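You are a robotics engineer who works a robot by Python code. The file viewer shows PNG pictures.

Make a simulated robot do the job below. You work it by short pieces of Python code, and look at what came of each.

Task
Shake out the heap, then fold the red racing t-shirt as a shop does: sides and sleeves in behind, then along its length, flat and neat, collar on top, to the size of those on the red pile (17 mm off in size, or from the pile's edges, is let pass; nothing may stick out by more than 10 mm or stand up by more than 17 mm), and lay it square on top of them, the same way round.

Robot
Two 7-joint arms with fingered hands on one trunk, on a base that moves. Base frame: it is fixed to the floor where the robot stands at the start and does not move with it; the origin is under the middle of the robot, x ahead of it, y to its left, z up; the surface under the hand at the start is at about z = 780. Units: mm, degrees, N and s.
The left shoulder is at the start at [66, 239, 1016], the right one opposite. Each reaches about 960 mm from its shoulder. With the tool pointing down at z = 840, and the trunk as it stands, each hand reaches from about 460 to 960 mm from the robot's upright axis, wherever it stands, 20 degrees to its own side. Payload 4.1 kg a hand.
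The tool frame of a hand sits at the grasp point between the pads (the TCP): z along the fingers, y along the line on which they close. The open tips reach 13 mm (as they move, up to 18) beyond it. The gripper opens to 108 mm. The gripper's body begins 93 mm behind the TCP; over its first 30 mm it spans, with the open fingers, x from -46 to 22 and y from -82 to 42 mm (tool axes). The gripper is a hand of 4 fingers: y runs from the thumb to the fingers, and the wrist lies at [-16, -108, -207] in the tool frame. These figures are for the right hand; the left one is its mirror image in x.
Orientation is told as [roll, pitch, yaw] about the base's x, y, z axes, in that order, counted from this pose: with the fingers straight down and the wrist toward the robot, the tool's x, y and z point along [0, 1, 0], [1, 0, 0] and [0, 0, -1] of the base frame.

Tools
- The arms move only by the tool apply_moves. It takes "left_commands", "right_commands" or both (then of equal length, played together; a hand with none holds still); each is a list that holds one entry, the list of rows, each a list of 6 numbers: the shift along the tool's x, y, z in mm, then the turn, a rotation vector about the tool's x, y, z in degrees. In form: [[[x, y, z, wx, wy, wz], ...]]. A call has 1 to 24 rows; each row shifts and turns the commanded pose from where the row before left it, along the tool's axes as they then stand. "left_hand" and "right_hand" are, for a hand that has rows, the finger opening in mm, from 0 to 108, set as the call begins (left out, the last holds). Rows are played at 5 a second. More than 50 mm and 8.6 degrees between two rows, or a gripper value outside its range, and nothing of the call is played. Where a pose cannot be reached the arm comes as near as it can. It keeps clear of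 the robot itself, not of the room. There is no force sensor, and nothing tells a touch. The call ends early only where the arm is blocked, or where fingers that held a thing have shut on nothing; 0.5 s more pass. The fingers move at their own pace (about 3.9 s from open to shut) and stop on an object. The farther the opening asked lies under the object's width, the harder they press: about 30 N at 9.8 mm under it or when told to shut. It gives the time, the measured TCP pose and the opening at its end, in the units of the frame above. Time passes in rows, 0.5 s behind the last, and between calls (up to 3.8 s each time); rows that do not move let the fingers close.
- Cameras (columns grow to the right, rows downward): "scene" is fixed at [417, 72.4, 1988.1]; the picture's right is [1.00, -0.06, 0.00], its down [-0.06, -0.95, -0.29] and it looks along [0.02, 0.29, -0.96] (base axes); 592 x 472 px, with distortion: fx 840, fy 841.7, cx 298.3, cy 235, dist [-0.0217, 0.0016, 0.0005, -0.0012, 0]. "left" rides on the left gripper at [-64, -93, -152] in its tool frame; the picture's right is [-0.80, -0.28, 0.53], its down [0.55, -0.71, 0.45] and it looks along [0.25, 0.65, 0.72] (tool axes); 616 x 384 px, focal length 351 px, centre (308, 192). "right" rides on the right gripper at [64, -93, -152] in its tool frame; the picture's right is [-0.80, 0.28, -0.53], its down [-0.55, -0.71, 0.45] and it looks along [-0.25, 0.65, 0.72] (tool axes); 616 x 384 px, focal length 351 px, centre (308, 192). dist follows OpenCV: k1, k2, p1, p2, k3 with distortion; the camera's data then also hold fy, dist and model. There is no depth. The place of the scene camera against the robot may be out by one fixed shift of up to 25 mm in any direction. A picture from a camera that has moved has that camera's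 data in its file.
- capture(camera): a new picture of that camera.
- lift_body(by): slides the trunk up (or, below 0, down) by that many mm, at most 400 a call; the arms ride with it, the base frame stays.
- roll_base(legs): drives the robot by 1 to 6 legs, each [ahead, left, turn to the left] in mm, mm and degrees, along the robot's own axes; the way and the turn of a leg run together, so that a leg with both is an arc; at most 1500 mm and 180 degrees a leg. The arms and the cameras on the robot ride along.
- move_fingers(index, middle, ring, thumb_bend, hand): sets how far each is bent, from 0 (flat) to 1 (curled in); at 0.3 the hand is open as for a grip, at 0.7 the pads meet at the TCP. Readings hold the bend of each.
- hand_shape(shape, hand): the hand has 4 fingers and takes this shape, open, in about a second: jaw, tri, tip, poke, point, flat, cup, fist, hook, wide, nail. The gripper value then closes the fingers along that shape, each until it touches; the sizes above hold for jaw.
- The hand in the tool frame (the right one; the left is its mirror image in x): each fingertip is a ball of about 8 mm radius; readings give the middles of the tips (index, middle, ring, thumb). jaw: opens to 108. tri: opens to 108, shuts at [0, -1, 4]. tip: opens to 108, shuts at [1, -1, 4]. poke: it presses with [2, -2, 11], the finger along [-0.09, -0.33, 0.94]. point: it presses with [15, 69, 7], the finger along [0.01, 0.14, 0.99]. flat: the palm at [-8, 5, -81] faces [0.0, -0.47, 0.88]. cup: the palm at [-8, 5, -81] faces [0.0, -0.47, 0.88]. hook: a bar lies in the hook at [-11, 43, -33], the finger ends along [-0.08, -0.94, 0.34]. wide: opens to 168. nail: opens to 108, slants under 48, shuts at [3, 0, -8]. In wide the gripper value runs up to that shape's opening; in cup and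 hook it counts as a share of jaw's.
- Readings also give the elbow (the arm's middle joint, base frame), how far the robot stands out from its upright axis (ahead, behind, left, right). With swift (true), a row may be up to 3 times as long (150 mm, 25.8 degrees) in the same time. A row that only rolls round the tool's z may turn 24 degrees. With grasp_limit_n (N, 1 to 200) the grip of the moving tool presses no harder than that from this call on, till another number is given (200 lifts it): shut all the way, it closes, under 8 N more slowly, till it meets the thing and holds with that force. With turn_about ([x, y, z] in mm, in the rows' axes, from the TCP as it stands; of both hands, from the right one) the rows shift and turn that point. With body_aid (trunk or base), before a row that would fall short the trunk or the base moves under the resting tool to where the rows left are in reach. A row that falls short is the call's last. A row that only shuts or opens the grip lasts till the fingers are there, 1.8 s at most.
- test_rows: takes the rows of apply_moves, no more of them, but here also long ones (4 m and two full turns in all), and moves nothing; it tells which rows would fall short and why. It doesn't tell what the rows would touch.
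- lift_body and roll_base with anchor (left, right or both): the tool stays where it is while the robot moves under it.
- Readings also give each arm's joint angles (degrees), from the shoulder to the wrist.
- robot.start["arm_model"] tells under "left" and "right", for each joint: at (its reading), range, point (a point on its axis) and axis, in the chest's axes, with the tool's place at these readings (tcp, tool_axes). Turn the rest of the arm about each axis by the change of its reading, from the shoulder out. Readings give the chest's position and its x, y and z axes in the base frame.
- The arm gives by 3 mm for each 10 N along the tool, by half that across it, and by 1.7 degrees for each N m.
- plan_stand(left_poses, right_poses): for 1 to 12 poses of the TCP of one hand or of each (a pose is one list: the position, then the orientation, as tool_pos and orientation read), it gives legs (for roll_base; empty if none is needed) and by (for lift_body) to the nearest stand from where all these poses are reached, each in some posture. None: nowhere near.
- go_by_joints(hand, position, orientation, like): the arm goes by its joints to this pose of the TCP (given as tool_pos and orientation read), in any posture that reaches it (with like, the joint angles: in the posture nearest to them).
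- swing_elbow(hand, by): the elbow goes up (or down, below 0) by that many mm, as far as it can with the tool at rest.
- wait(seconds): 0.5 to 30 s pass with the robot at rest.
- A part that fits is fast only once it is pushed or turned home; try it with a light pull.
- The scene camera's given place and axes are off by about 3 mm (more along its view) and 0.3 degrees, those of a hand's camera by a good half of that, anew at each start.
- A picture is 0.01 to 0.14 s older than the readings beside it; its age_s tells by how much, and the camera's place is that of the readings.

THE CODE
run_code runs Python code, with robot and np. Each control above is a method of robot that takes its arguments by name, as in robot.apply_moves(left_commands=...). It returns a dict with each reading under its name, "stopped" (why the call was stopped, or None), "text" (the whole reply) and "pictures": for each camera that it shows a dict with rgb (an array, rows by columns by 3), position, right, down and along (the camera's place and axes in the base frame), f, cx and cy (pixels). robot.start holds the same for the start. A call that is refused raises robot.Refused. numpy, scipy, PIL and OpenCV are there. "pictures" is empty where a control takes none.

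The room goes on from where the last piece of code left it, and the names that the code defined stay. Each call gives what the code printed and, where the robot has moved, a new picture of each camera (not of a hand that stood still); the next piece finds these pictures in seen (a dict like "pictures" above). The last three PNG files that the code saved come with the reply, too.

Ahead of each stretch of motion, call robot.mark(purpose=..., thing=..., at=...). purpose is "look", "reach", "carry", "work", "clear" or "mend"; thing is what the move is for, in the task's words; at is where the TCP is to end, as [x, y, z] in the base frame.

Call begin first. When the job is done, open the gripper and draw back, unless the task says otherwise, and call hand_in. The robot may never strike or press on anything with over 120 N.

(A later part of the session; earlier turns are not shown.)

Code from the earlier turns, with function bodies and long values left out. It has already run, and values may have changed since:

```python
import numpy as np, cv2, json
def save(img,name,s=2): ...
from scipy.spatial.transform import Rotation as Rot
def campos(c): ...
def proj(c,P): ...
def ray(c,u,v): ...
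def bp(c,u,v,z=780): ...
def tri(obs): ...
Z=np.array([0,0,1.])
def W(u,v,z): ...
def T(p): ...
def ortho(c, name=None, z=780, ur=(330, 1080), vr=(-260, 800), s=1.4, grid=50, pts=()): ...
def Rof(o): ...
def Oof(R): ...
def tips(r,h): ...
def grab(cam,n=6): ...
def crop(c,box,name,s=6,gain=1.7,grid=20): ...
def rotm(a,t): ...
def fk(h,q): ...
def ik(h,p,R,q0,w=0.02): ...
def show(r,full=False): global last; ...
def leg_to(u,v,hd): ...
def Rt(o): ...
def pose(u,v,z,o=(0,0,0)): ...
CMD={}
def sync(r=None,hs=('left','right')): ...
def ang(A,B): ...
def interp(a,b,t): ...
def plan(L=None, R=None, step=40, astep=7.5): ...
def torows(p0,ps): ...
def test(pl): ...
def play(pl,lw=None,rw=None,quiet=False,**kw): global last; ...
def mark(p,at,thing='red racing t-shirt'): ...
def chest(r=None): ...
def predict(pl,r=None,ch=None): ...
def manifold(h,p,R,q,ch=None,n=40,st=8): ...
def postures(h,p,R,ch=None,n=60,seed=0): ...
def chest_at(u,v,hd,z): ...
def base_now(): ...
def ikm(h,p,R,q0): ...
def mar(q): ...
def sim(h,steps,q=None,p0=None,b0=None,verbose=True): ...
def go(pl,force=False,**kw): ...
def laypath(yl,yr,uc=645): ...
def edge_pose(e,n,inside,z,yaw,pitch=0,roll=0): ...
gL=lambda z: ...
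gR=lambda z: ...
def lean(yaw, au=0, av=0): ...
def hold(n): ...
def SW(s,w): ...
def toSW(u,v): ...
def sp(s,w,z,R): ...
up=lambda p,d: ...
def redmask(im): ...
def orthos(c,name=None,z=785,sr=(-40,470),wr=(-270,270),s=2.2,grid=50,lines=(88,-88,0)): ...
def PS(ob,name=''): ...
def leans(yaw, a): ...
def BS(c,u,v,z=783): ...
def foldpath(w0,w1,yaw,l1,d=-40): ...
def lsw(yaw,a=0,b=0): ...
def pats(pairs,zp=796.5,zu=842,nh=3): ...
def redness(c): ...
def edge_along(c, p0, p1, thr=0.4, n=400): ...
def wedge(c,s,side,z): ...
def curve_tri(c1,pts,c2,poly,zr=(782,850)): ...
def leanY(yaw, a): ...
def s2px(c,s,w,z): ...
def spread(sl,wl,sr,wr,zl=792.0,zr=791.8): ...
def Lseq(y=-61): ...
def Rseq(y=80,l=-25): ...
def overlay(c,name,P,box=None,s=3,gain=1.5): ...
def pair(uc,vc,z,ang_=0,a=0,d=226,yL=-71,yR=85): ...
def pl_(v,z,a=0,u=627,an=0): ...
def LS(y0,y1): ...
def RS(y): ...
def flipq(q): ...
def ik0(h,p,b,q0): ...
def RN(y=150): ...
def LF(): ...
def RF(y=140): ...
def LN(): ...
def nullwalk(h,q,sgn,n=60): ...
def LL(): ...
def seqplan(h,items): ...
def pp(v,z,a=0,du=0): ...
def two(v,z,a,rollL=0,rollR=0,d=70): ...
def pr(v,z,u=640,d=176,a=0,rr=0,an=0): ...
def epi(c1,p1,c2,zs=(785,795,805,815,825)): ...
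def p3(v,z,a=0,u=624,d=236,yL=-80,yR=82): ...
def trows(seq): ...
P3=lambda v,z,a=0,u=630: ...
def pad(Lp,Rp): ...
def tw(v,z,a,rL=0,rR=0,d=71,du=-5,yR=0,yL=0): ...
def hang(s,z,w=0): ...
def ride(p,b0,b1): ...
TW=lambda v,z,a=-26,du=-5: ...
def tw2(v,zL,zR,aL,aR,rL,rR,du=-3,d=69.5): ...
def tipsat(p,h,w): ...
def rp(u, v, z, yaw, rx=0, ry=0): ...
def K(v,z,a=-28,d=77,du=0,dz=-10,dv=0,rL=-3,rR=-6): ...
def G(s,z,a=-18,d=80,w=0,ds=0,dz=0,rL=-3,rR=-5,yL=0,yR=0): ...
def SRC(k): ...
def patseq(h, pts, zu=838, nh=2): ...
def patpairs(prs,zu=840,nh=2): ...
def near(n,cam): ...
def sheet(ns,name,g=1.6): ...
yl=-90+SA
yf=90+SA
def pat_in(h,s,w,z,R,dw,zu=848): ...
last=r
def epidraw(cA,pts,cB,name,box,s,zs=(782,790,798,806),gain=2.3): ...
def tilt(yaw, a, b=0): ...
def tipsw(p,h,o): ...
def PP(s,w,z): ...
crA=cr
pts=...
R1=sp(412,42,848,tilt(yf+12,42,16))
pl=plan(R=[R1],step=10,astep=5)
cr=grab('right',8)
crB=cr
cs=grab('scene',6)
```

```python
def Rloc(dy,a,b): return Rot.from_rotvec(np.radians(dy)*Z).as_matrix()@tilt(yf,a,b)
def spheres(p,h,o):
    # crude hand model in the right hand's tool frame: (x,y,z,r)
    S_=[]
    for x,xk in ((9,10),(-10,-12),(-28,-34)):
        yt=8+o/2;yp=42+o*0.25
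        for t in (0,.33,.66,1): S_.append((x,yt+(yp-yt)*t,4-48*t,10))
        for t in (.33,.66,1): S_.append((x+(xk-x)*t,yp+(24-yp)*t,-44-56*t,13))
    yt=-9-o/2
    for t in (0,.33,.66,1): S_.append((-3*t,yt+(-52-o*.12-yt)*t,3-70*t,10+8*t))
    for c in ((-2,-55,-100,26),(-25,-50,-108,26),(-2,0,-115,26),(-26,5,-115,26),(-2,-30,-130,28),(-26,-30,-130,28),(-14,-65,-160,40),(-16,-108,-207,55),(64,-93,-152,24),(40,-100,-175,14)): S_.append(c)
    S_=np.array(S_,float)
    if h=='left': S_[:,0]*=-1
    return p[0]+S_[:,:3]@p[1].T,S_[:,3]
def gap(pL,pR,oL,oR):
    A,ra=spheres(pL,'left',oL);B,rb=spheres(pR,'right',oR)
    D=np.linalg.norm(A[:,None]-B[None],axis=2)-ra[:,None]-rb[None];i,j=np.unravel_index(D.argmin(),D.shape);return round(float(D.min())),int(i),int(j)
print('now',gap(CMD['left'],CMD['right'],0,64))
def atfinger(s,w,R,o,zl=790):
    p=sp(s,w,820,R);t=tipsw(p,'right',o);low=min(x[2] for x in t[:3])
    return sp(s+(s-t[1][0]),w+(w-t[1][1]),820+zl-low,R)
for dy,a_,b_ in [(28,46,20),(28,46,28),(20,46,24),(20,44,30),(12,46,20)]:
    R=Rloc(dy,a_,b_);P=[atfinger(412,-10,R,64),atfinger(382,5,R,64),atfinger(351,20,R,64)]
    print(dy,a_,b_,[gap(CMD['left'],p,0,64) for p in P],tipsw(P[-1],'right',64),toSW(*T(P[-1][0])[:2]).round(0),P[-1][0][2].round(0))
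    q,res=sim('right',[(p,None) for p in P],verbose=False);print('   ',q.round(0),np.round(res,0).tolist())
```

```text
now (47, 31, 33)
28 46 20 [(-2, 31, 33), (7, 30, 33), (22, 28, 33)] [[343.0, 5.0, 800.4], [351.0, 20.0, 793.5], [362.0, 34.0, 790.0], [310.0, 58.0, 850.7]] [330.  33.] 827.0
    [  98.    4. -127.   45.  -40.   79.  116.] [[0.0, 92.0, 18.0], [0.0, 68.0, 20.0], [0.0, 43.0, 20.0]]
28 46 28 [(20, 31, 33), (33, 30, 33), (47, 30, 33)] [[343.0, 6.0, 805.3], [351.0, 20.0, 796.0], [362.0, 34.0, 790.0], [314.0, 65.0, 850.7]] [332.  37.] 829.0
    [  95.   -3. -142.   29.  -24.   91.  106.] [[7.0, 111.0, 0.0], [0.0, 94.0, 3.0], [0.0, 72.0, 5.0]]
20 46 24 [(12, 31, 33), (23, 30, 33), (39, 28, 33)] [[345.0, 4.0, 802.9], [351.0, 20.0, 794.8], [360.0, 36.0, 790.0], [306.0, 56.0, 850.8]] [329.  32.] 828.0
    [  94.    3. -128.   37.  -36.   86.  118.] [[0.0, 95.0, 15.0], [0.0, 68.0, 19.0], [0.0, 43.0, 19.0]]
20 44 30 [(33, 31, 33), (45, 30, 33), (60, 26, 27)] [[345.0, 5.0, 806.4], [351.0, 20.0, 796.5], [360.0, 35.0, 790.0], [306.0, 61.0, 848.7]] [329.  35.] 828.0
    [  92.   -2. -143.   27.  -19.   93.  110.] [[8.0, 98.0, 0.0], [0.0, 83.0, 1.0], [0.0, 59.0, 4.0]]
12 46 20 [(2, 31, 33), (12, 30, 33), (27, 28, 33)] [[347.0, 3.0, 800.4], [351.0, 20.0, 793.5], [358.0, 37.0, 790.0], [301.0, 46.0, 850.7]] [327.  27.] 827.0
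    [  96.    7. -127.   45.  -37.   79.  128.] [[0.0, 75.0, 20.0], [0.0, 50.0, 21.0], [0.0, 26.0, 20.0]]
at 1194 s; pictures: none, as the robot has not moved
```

```python
RRs=Rloc(20,46,24)
P=[atfinger(418,-2,RRs,64,803),atfinger(408,-7,RRs,64,790.5),atfinger(376,7,RRs,64,790)]
pl=plan(R=P,step=[12,7,7],astep=4);predict(pl)
t=robot.test_rows(right_commands=[torows(CMD['right'],pl['right'])]);print(t['text'][:200])
mark('reach',P[-1])
r=go(pl)
cr=grab('right',5);cl=grab('left',4)
crop(cr,(60,100,400,384),'b.png',s=3.5,gain=1.9)
crop(cl,(160,180,520,384),'c.png',s=3.3,gain=2.0)
for k,p in dict(tip=(390.5,-20,838),corner=(390.6,19,810),backHemFar=(372,-2,836),frontFar=(351,52,809)).items(): print(k,proj(cr,PP(*p))[0].round(0))
```

```text
right q [  95.    1. -127.   35.  -36.   86.  120.] elbow [ 571.   62. 1157.] vmax 101.0 zmin 1125.0 err 0.0
every row is in reach
right fingertips at the last pose, as now bent (base frame): [[486.0, 456.0, 801.0], [498.0, 467.0, 793.0], [509.0, 481.0, 789.0], [547.0, 437.0, 849.0]]
t=1196.5 stopped=None
 left: uvz=[578.6 162.5 899.6] rpy_t=[  25.6  -38.1 -105.2] w=0.0 q=[40.5, 49.8, -61.4, 104.3, -38.5, 37.3, 70.6] el=[314. 608. 988.]
 right: uvz=[647.6 224.8 826.1] rpy_t=[ 32.5  41.2 130.6] w=63.7 q=[90.6, 2.7, -112.5, 35.3, -51.5, 89.6, 124.2] el=[ 576.   48. 1141.]
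 base uv=[105.  64.] hd=11.9 chest z=1164.6
 err {'right': [-0.6, 0.4, -1.6]}
tip [315. 164.]
corner [361. 226.]
backHemFar [305. 215.]
frontFar [337. 314.]
at 1197 s; pictures: scene, right, b.png, c.png
```

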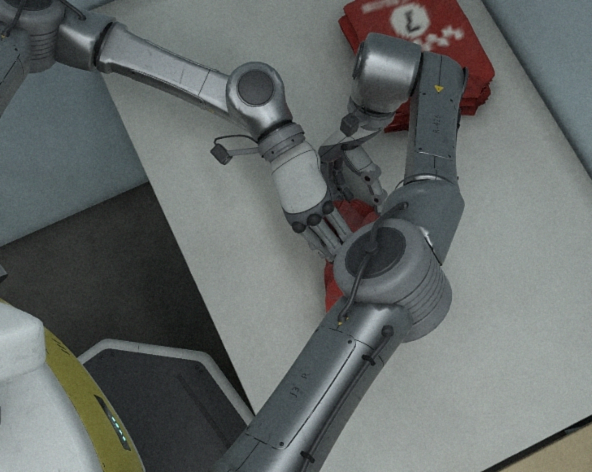

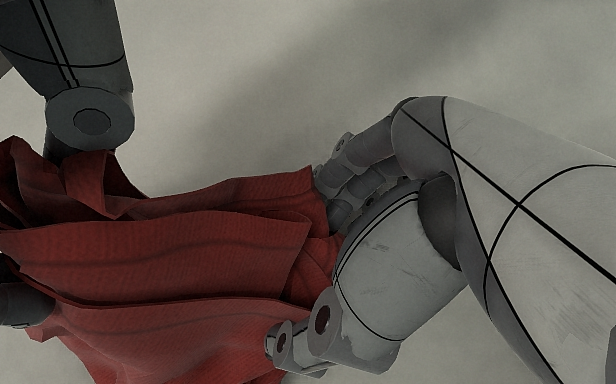

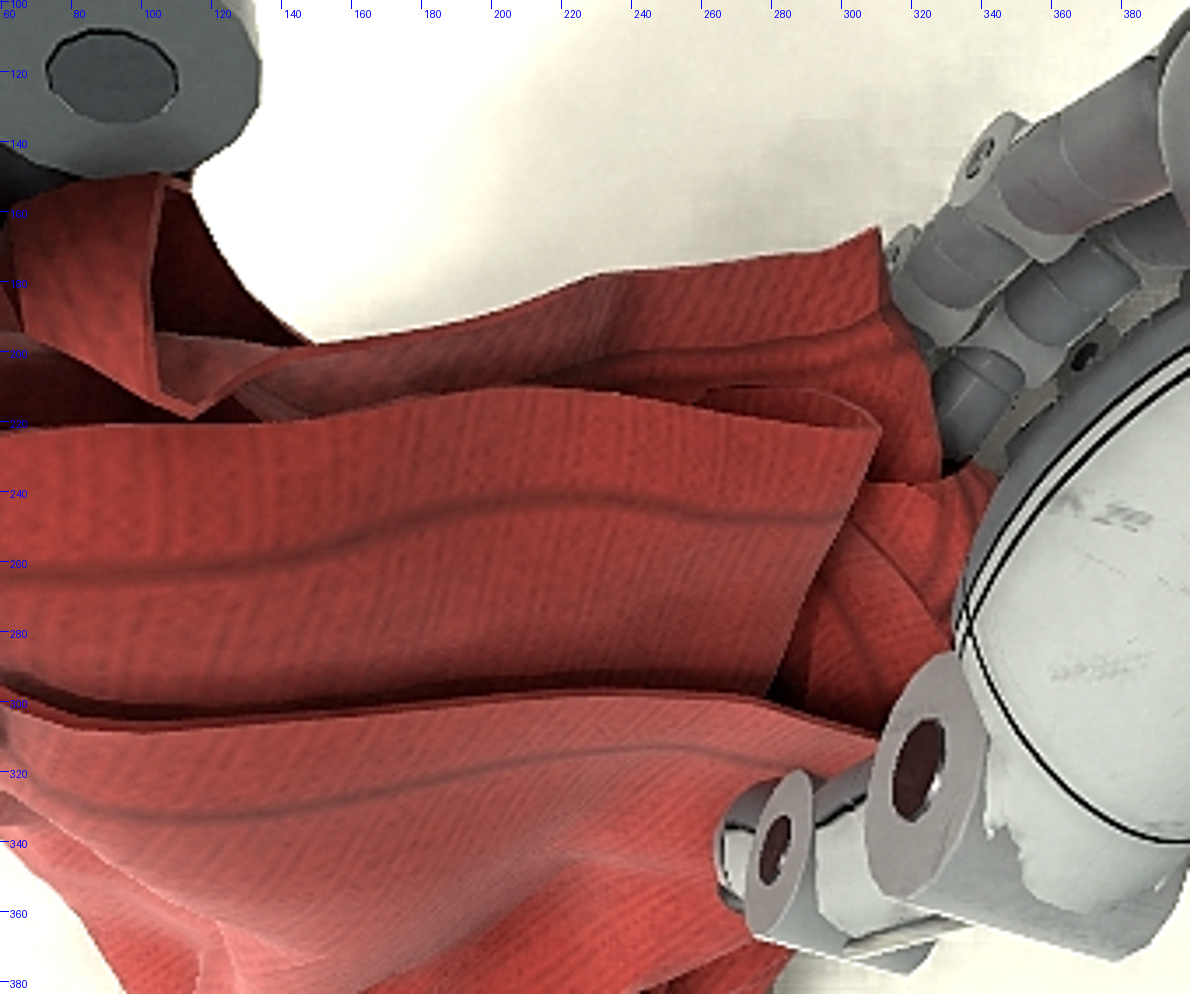

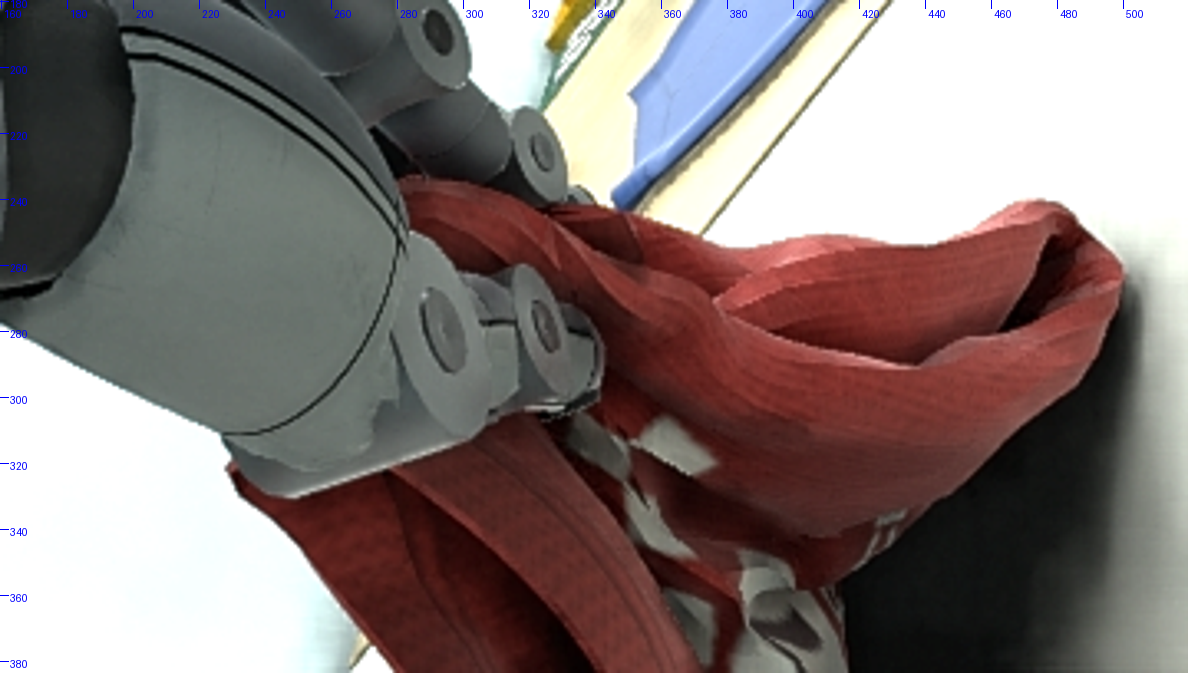

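```python
cr=grab('right',10);cs=grab('scene',10)
Pts=np.array([PP(*p) for p in [(391.2,-5.4,813.5),(380.3,0.4,811.5),(377,9,806),(385.3,11.6,794.5),(390.6,19,810),(362,20.7,810),(388.5,-12.8,831)]])
print(proj(cr,Pts).round(0).tolist(),proj(cr,tips(last,'right')).round(0).tolist())
crop(cr,(280,150,380,300),'b.png',s=8,gain=2.2,grid=10)
crop(cs,(310,160,400,240),'a.png',s=12,gain=2.2,grid=10)
print([[*toSW(*T(t)[:2]).round(0).tolist(),float(T(t)[2].round(1))] for t in tips(last,'right')])
```

```text
[[337.0, 190.0], [327.0, 209.0], [332.0, 225.0], [348.0, 220.0], [361.0, 226.0], [321.0, 257.0], [322.0, 179.0]] [[308.0, 207.0], [331.0, 222.0], [358.0, 234.0], [282.0, 345.0]]
[[370.0, -8.0, 801.0], [376.0, 7.0, 792.2], [385.0, 22.0, 788.5], [331.0, 43.0, 848.6]]
at 1197 s; pictures: b.png, a.png
```

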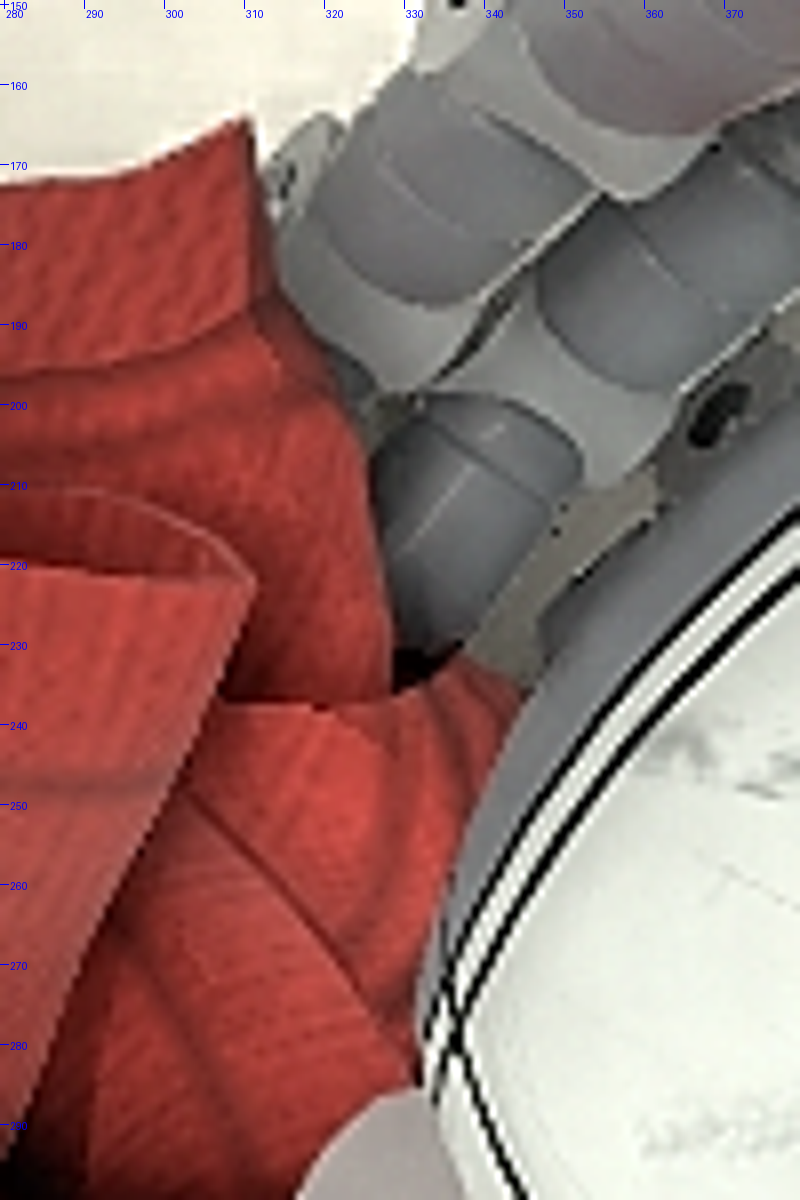

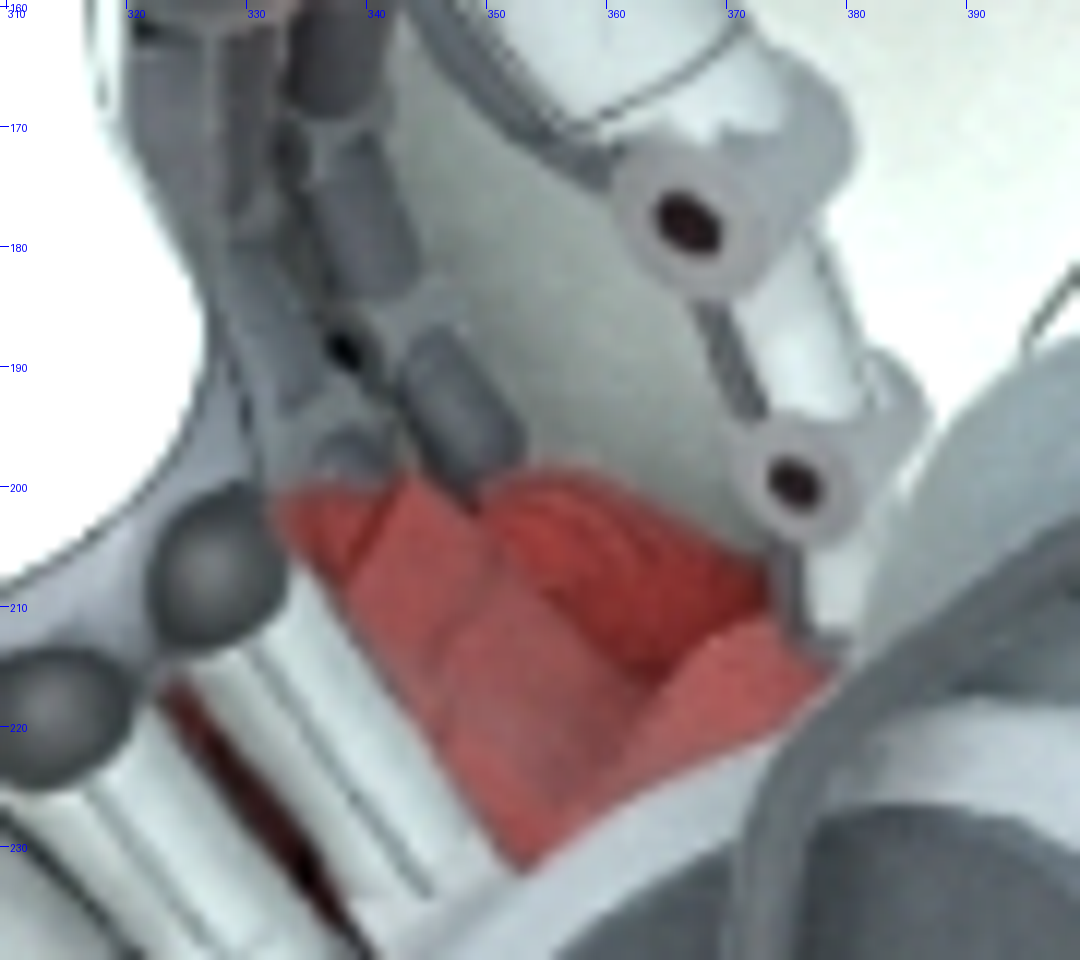

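```python
def Rz_(d): return Rot.from_rotvec(np.radians(d)*Z).as_matrix()
Pb=[atfinger(396,0,RRs,64,790.5),atfinger(412,-2,RRs,64,793)]
L3=sp(292,-44,920,Rz_(16)@tilt(yl+3,38,-20))
pl=plan(L=[CMD['left'],L3],R=Pb,step=[7,5],astep=4);predict(pl)
print([gap(a_,b_,0,64) for a_,b_ in zip(pl['left'],pl['right'])])
mark('mend',Pb[-1])
r=go(pl)
cr=grab('right',8);crC=cr;cl=grab('left',4);cs=grab('scene',8)
crop(cr,(100,100,400,384),'b.png',s=4,gain=1.9)
crop(cl,(160,180,520,384),'c.png',s=3.3,gain=2.0)
crop(cs,(290,160,410,260),'a.png',s=9,gain=2.2,grid=10)
```

```text
left q [ 43.  56. -67. 116. -45.  13.  83.] elbow [ 305.  632. 1021.] vmax 632.0 zmin 986.0 err 0.0
right q [  89.   -7. -114.   18.  -50.   96.  119.] elbow [ 541.   94. 1113.] vmax 94.0 zmin 1113.0 err 0.0
[(23, 30, 33), (23, 30, 33), (22, 30, 33), (22, 30, 33), (26, 30, 33), (31, 30, 33), (36, 30, 33), (41, 30, 33), (47, 26, 33)]
t=1199.6 stopped=None
 left: uvz=[582.8 164.9 919.3] rpy_t=[ 25.2 -36.5 -88.4] w=0.0 q=[43.0, 56.1, -66.8, 116.0, -46.0, 12.7, 83.6] el=[ 303.  633. 1022.]
 right: uvz=[640.1 260.4 829.2] rpy_t=[ 32.6  41.2 130.7] w=63.7 q=[89.7, -5.2, -113.2, 22.4, -50.1, 94.4, 121.2] el=[ 546.   87. 1121.]
 base uv=[105.  64.] hd=11.9 chest z=1164.5
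 err {'left': [-0.3, 0.3, -0.7], 'right': [-0.4, -0.3, -1.5]}
at 1200 s; pictures: scene, right, left, b.png, c.png, a.png
```

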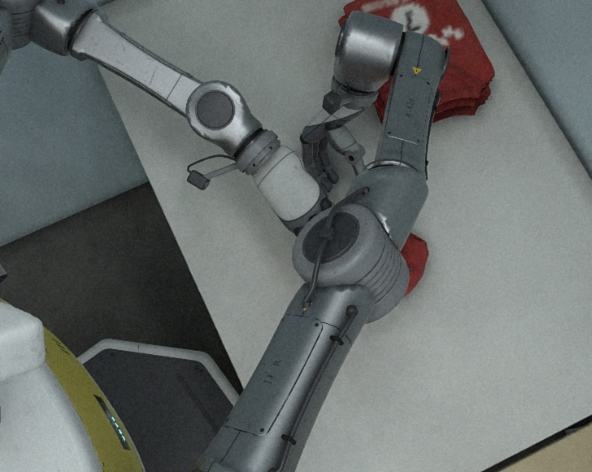

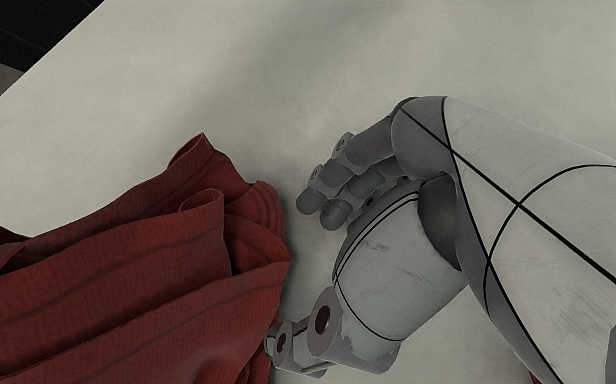

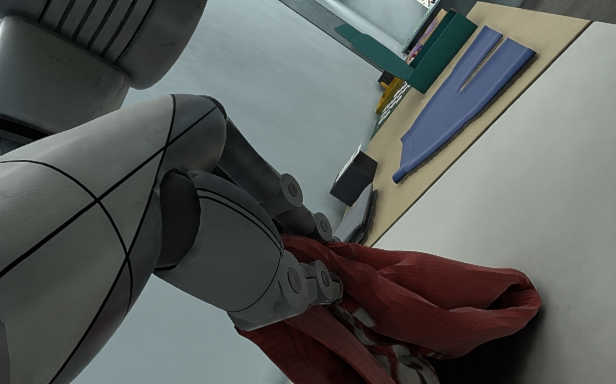

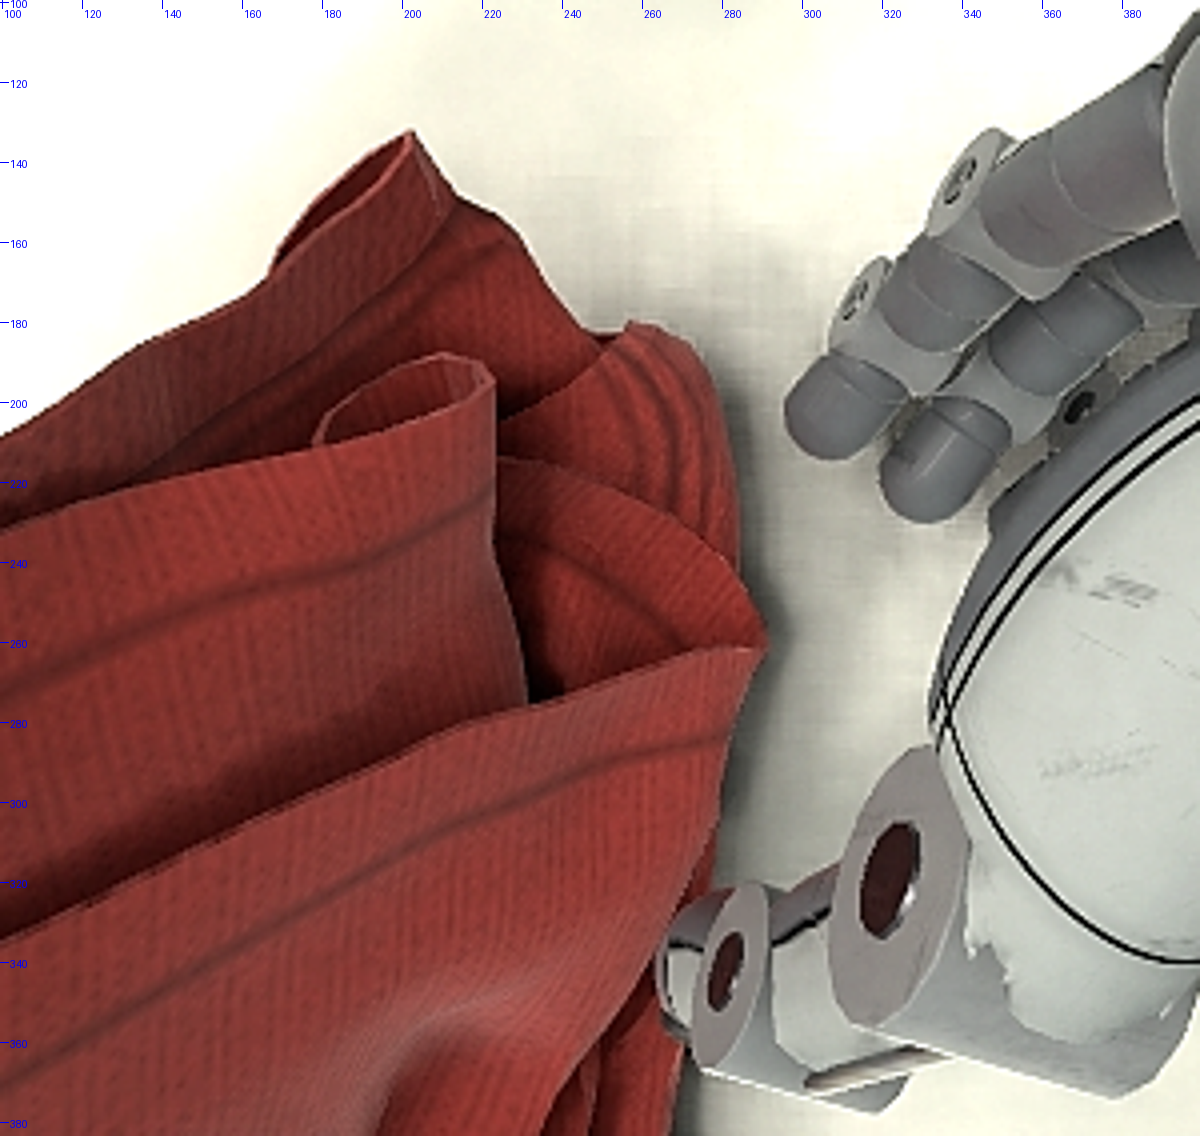

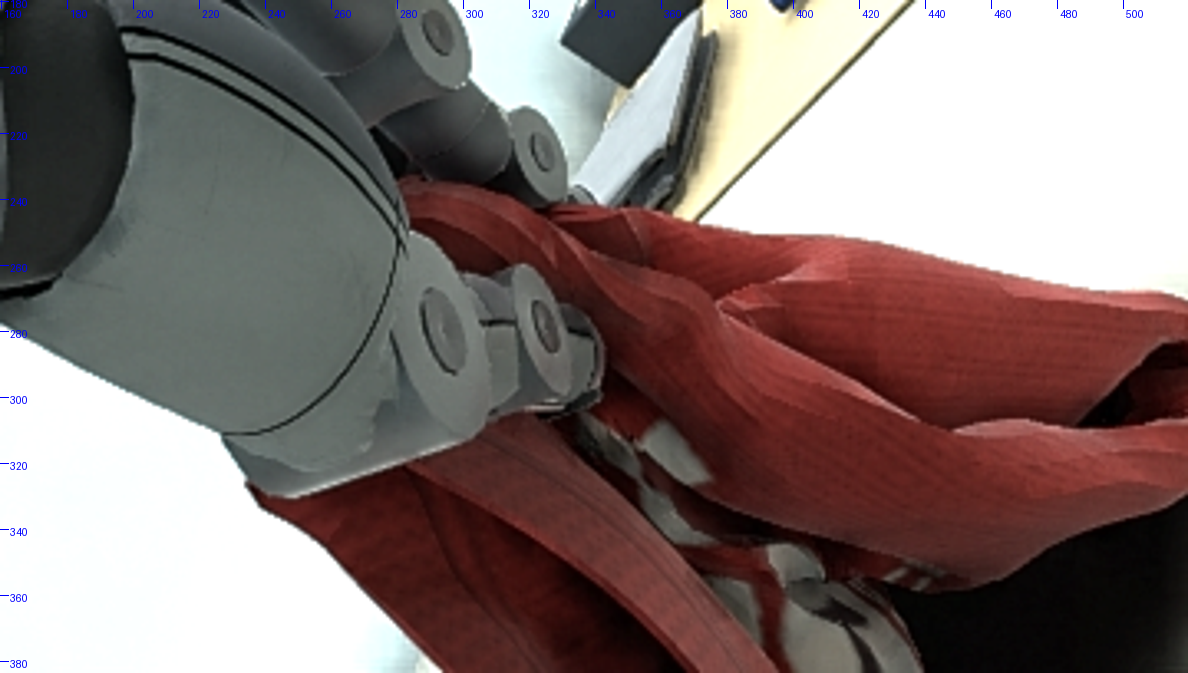

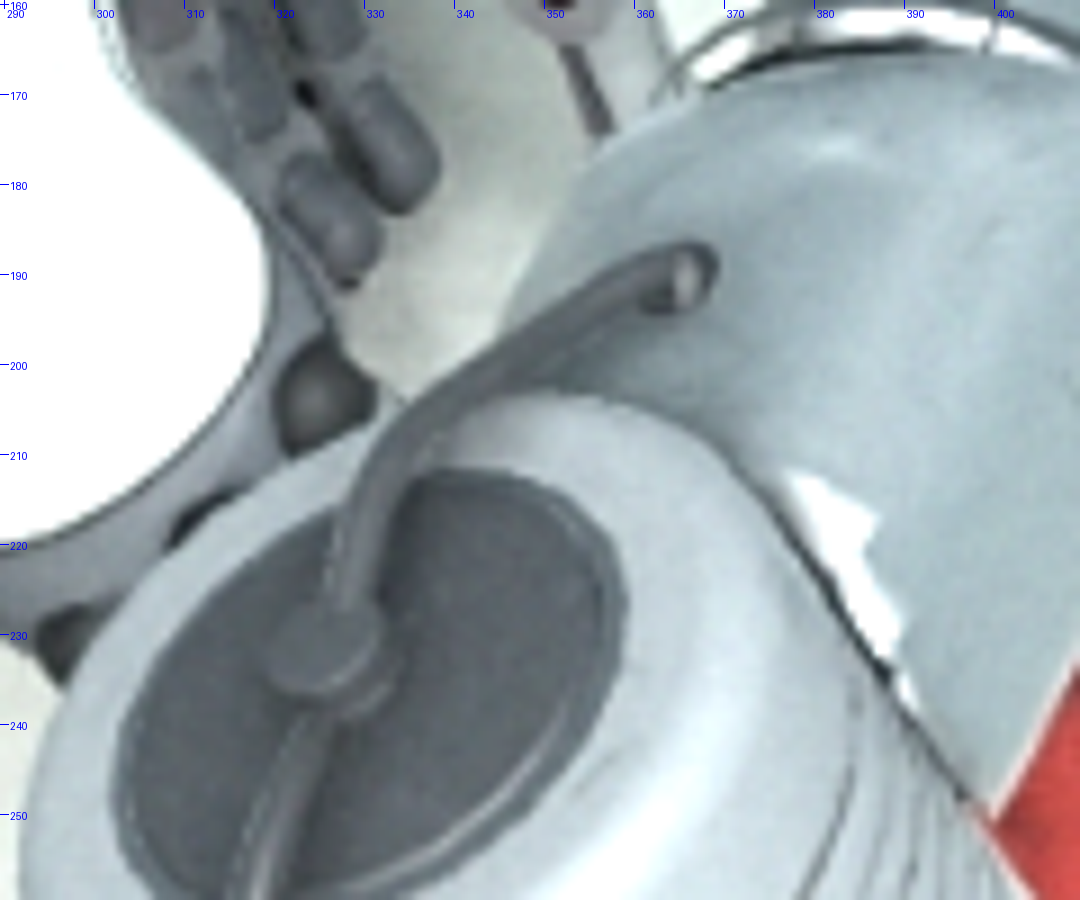

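```python
pts=dict(tip=(202,132),bandBase=(213,148),seamEnd=(245,182),corner=(262,181),side=(283,220),backHemFar=(223,194),frontFar=(291,260),hemIn=(231,276),midBand=(135,185),side2=(270,380))
for k,p in pts.items(): print(k,[BS(cr,*p,z).tolist() for z in (785,800,815,830,845,860)])
print(toSW(*T(cr['position'])[:2]),cr['position'][2])
for p in [(541,305),(530,325),(500,340),(440,359),(430,384)]: print(p,[BS(cl,*p,z).tolist() for z in (782,795,810)])
crop(cl,(200,220,616,384),'c.png',s=3,gain=2.4)
crop(cs,(280,200,480,380),'a.png',s=5,gain=1.8)
```

```text
tip [[369.0, -105.0], [374.0, -98.0], [378.0, -91.0], [382.0, -83.0], [387.0, -76.0], [391.0, -69.0]]
bandBase [[370.0, -91.0], [374.0, -84.0], [379.0, -78.0], [383.0, -72.0], [387.0, -66.0], [391.0, -60.0]]
seamEnd [[376.0, -57.0], [380.0, -53.0], [384.0, -49.0], [388.0, -45.0], [392.0, -41.0], [396.0, -37.0]]
corner [[386.0, -51.0], [389.0, -47.0], [393.0, -44.0], [396.0, -40.0], [399.0, -37.0], [402.0, -33.0]]
side [[384.0, -21.0], [387.0, -19.0], [390.0, -18.0], [394.0, -16.0], [397.0, -15.0], [401.0, -13.0]]
backHemFar [[358.0, -60.0], [363.0, -55.0], [368.0, -51.0], [374.0, -47.0], [379.0, -43.0], [384.0, -39.0]]
frontFar [[373.0, 4.0], [378.0, 4.0], [382.0, 4.0], [386.0, 4.0], [390.0, 4.0], [394.0, 4.0]]
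hemIn [[332.0, -10.0], [339.0, -9.0], [346.0, -8.0], [353.0, -7.0], [359.0, -6.0], [366.0, -5.0]]
midBand [[306.0, -103.0], [315.0, -96.0], [323.0, -89.0], [332.0, -82.0], [340.0, -75.0], [349.0, -68.0]]
side2 [[318.0, 61.0], [325.0, 58.0], [333.0, 54.0], [341.0, 50.0], [349.0, 46.0], [356.0, 42.0]]
[435.74196631   3.41419751] 1013.5
(541, 305) [[240.0, -71.0], [254.0, -79.0], [270.0, -88.0]]
(530, 325) [[250.0, -61.0], [263.0, -69.0], [279.0, -79.0]]
(500, 340) [[250.0, -37.0], [263.0, -48.0], [278.0, -60.0]]
(440, 359) [[240.0, 19.0], [254.0, 4.0], [270.0, -13.0]]
(430, 384) [[256.0, 30.0], [269.0, 15.0], [284.0, -4.0]]
at 1200 s; pictures: c.png, a.png
```

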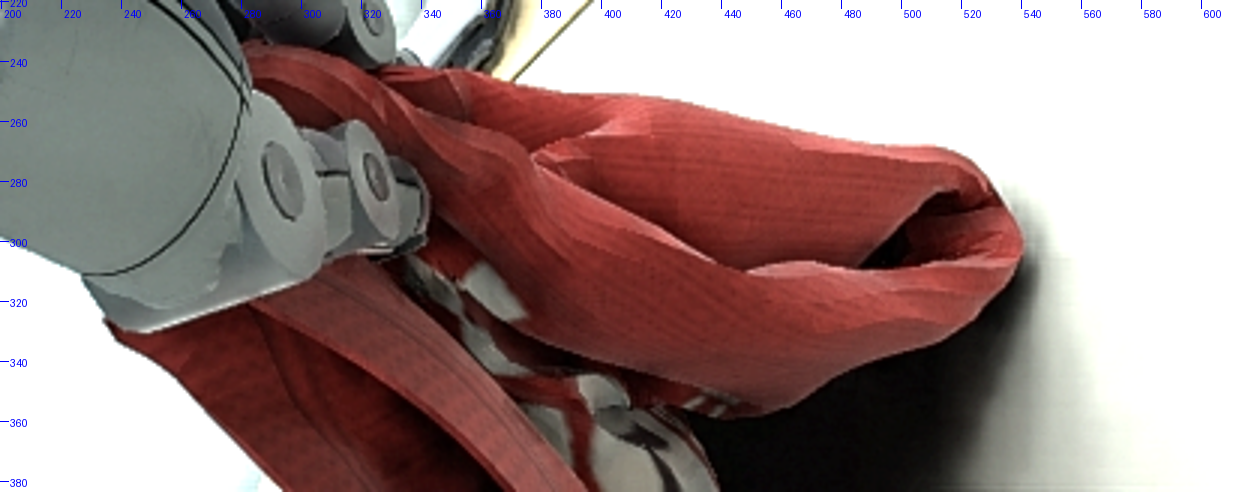

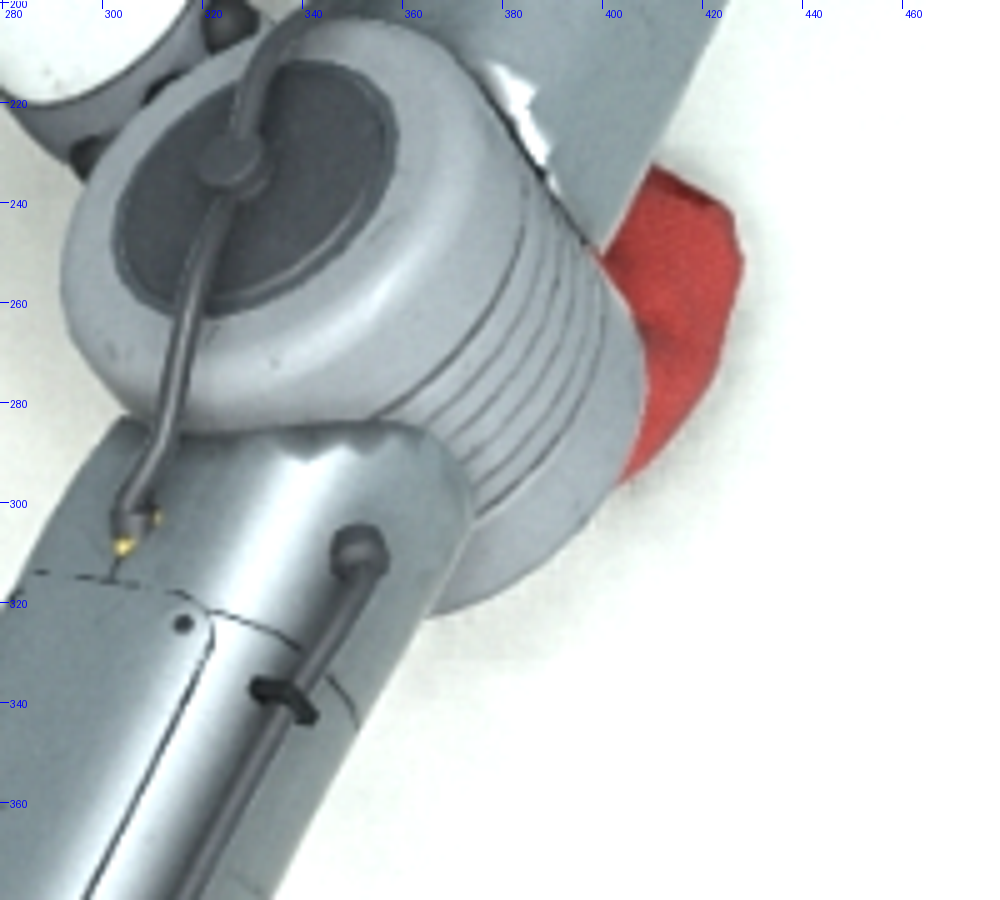

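```python
for p in [(410,232),(425,242),(428,252),(421,277),(404,296)]: print(p,BS(cs,*p,795))
def RL_(dy,a,b): return Rz_(dy)@tilt(yl+3,a,b)
Lw=[sp(285,-72,895,RL_(18,36,-15)),sp(278,-98,858,RL_(22,36,-9)),sp(280,-114,825,RL_(24,38,-5)),sp(300,-118,810,RL_(22,40,-4))]
sim('left',[(p,None) for p in Lw])
Rw=[sp(405,60,865,Rloc(12,35,14)),sp(385,110,900,tilt(yf+8,12,0))]
sim('right',[(p,None) for p in Rw])
```

```text
(410, 232) [297.  81.]
(425, 242) [274.  95.]
(428, 252) [258.  92.]
(421, 277) [228.  66.]
(404, 296) [212.  31.]
  l [555. 159. 895.] q [ 44.  58. -73. 118. -47.   7.  88.] el [ 298.  634. 1030.] vmax 634 marg 26 err 0.0
  l [529. 152. 858.] q [ 40.  57. -77. 120. -47.   2.  89.] el [ 282.  632. 1009.] vmax 632 marg 24 err 0.0
  l [513. 155. 825.] q [ 29.  54. -70. 117. -47.   5.  85.] el [239. 622. 963.] vmax 622 marg 27 err 0.0
  l [509. 175. 810.] q [ 21.  53. -63. 114. -43.  15.  78.] el [204. 616. 941.] vmax 616 marg 30 err 0.0
  r [691. 274. 865.] q [  92.    3. -108.   28.  -48.   83.  127.] el [ 575.   46. 1156.] vmax 72 marg 19 err 0.0
  r [740. 252. 900.] q [ 91.  28. -98.  60. -54.  52. 134.] el [ 623. -100. 1204.] vmax -8 marg 36 err 0.0
at 1200 s; pictures: none, as the robot has not moved
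```

```python
Lw=[sp(282,-72,897,RL_(20,36,-15)),sp(270,-98,860,RL_(25,36,-9)),sp(270,-115,826,RL_(27,38,-5))]
Rw=[sp(408,50,860,Rloc(14,38,16)),sp(398,90,888,Rloc(8,22,6)),sp(385,110,900,tilt(yf+8,12,0))]
pl=plan(L=Lw,R=Rw,step=[14,12,10],astep=5);predict(pl)
mark('mend',Lw[-1])
r=go(pl)
cr=grab('right',4);cl=grab('left',4);cs=grab('scene',6)
print(orthos(cs,'a.png',z=797,sr=(100,480),wr=(-200,180),s=3,lines=(0,)))
crop(cr,(0,100,400,384),'b.png',s=3,gain=1.9)
crop(cl,(160,140,520,384),'c.png',s=3.3,gain=2.0)
```

```text
left q [ 31.  54. -75. 120. -50.  -3.  90.] elbow [254. 624. 966.] vmax 638.0 zmin 966.0 err 0.0
right q [ 92.  29. -99.  62. -54.  52. 134.] elbow [ 628. -102. 1206.] vmax 86.0 zmin 1122.0 err 0.0
t=1203.7 stopped=None
 left: uvz=[511.6 146.1 825.5] rpy_t=[  6.5 -37.8 -66. ] w=0.0 q=[32.3, 54.1, -76.0, 120.2, -49.8, -3.5, 89.2] el=[256. 625. 971.]
 right: uvz=[739.3 252.5 898.8] rpy_t=[ 0.  12.3 96.1] w=63.7 q=[92.1, 28.9, -98.6, 63.1, -54.9, 51.3, 135.1] el=[ 626. -104. 1209.]
 base uv=[105.  64.] hd=11.9 chest z=1164.6
 err {'left': [0.2, 1.1, -0.5], 'right': [-0.9, 0.3, -1.2]}
{190: (-80, -1), 220: (-98, 52), 250: (-121, 81), 280: (-113, 88), 310: (-74, 62), 340: (-86, 30), 370: (-96, 7), 400: (-41, -40)}
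at 1209 s; pictures: scene, right, left, a.png, b.png, c.png
```

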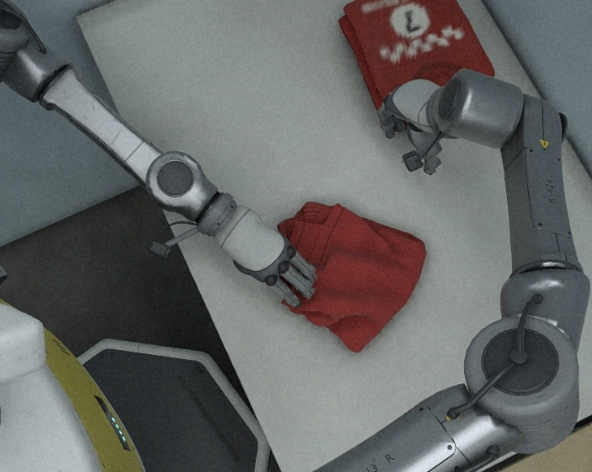

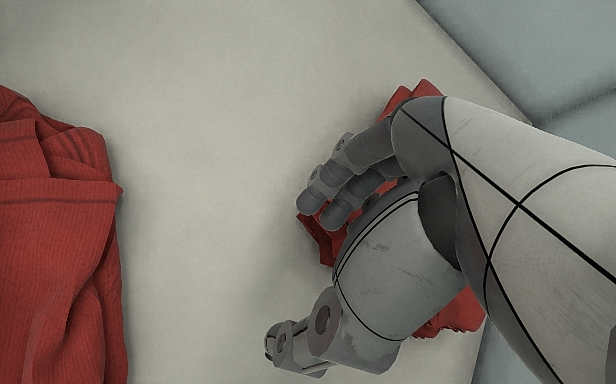

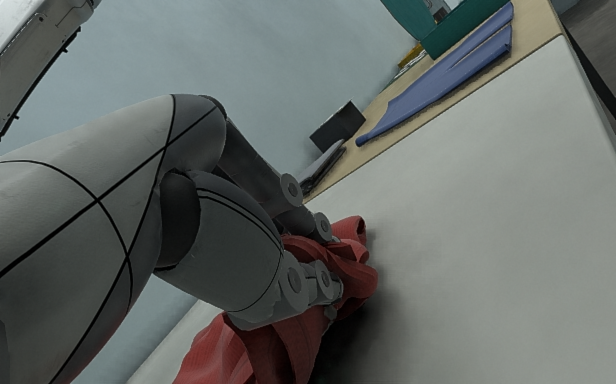

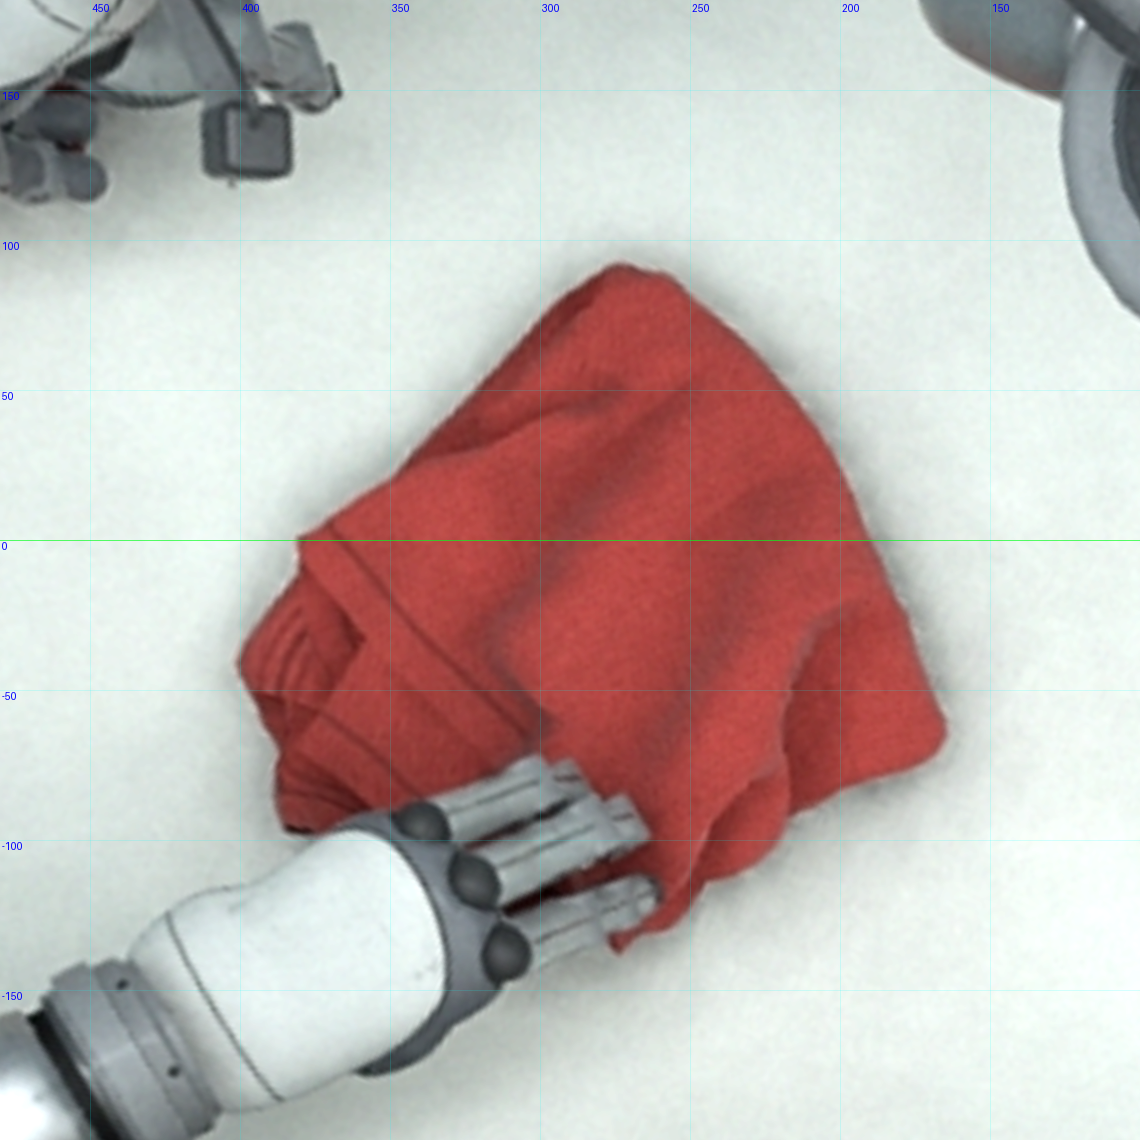

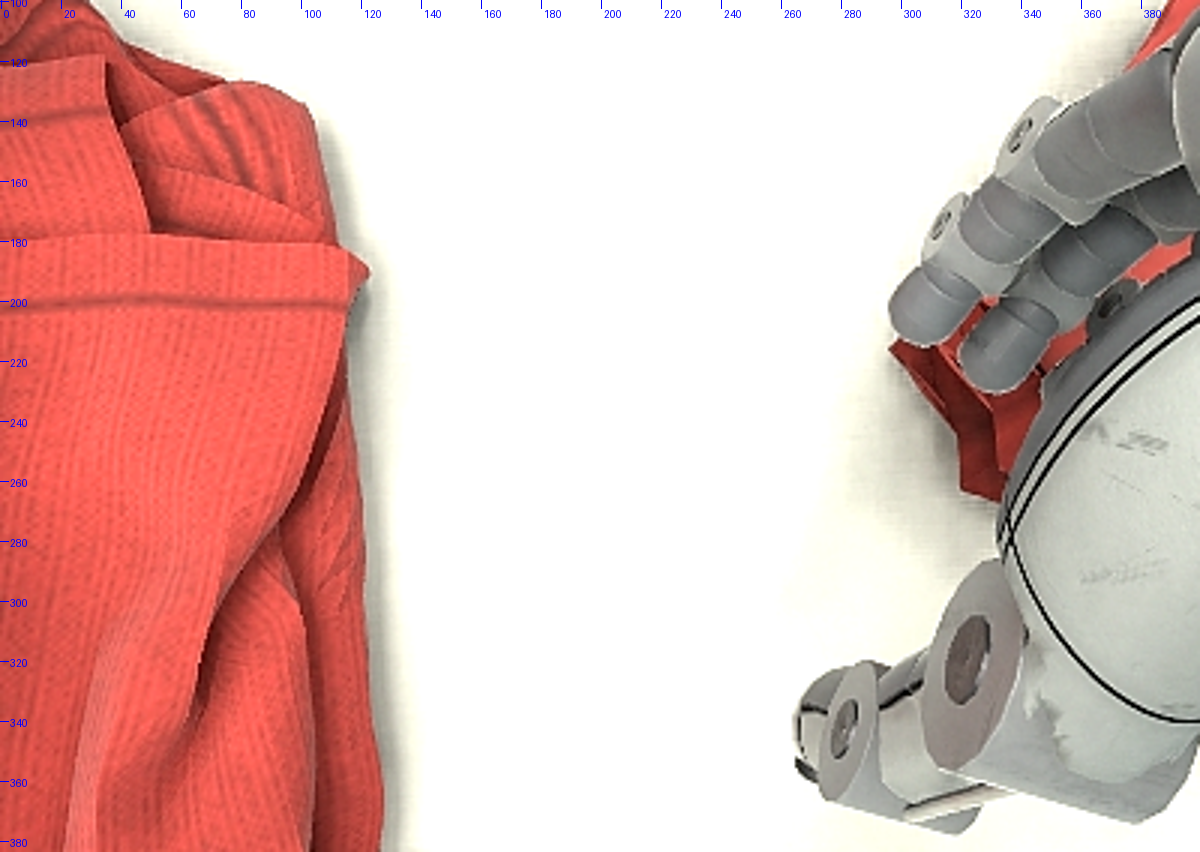

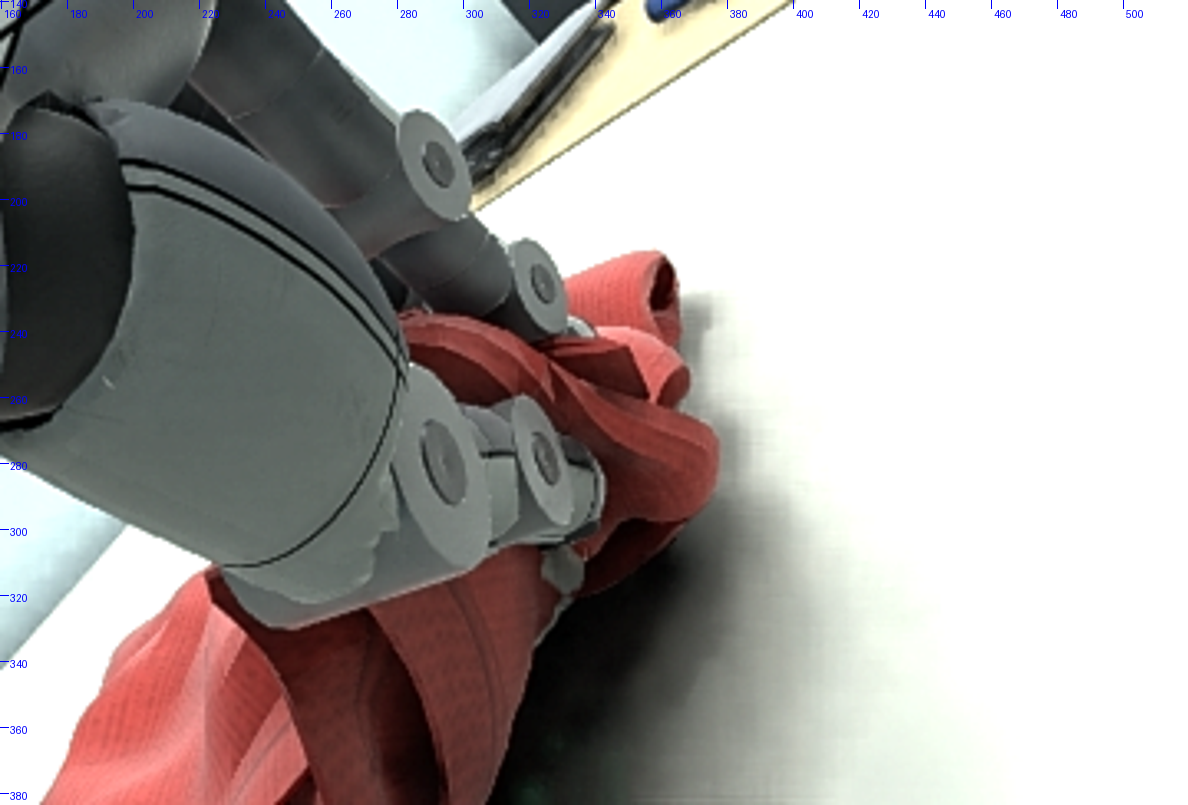

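```python
Lw=[sp(284,-138,815,RL_(30,39,-3)),sp(302,-150,808,RL_(30,40,-2))]
pl=plan(L=Lw,step=7,astep=5);predict(pl)
mark('mend',Lw[-1])
r=go(pl)
cl=grab('left',4);cs=grab('scene',6)
print(orthos(cs,'a.png',z=797,sr=(100,480),wr=(-230,150),s=3,lines=(0,)))
crop(cl,(100,140,460,384),'c.png',s=3.3,gain=2.0)
```

```text
left q [ 14.  55. -62. 121. -51.   5.  84.] elbow [161. 621. 934.] vmax 625.0 zmin 934.0 err 0.0
t=1211.0 stopped=None
 left: uvz=[477.5 178.6 807.6] rpy_t=[  2.6 -40.1 -61. ] w=0.0 q=[14.3, 54.7, -62.2, 120.8, -50.4, 5.0, 83.7] el=[162. 623. 935.]
 right: uvz=[739.3 251.9 898.9] rpy_t=[ 0.  12.3 96.1] w=63.7 q=[92.1, 28.9, -98.6, 63.0, -54.9, 51.3, 135.0] el=[ 626. -104. 1209.]
 base uv=[105.  64.] hd=11.9 chest z=1164.6
 err {'left': [0.0, 0.4, -0.4]}
{190: (-125, -63), 220: (-134, 20), 250: (-145, 57), 280: (-163, 52), 310: (-150, 32), 340: (-111, 14), 370: (-124, 4), 400: (-98, -24)}
at 1211 s; pictures: scene, left, a.png, c.png
```

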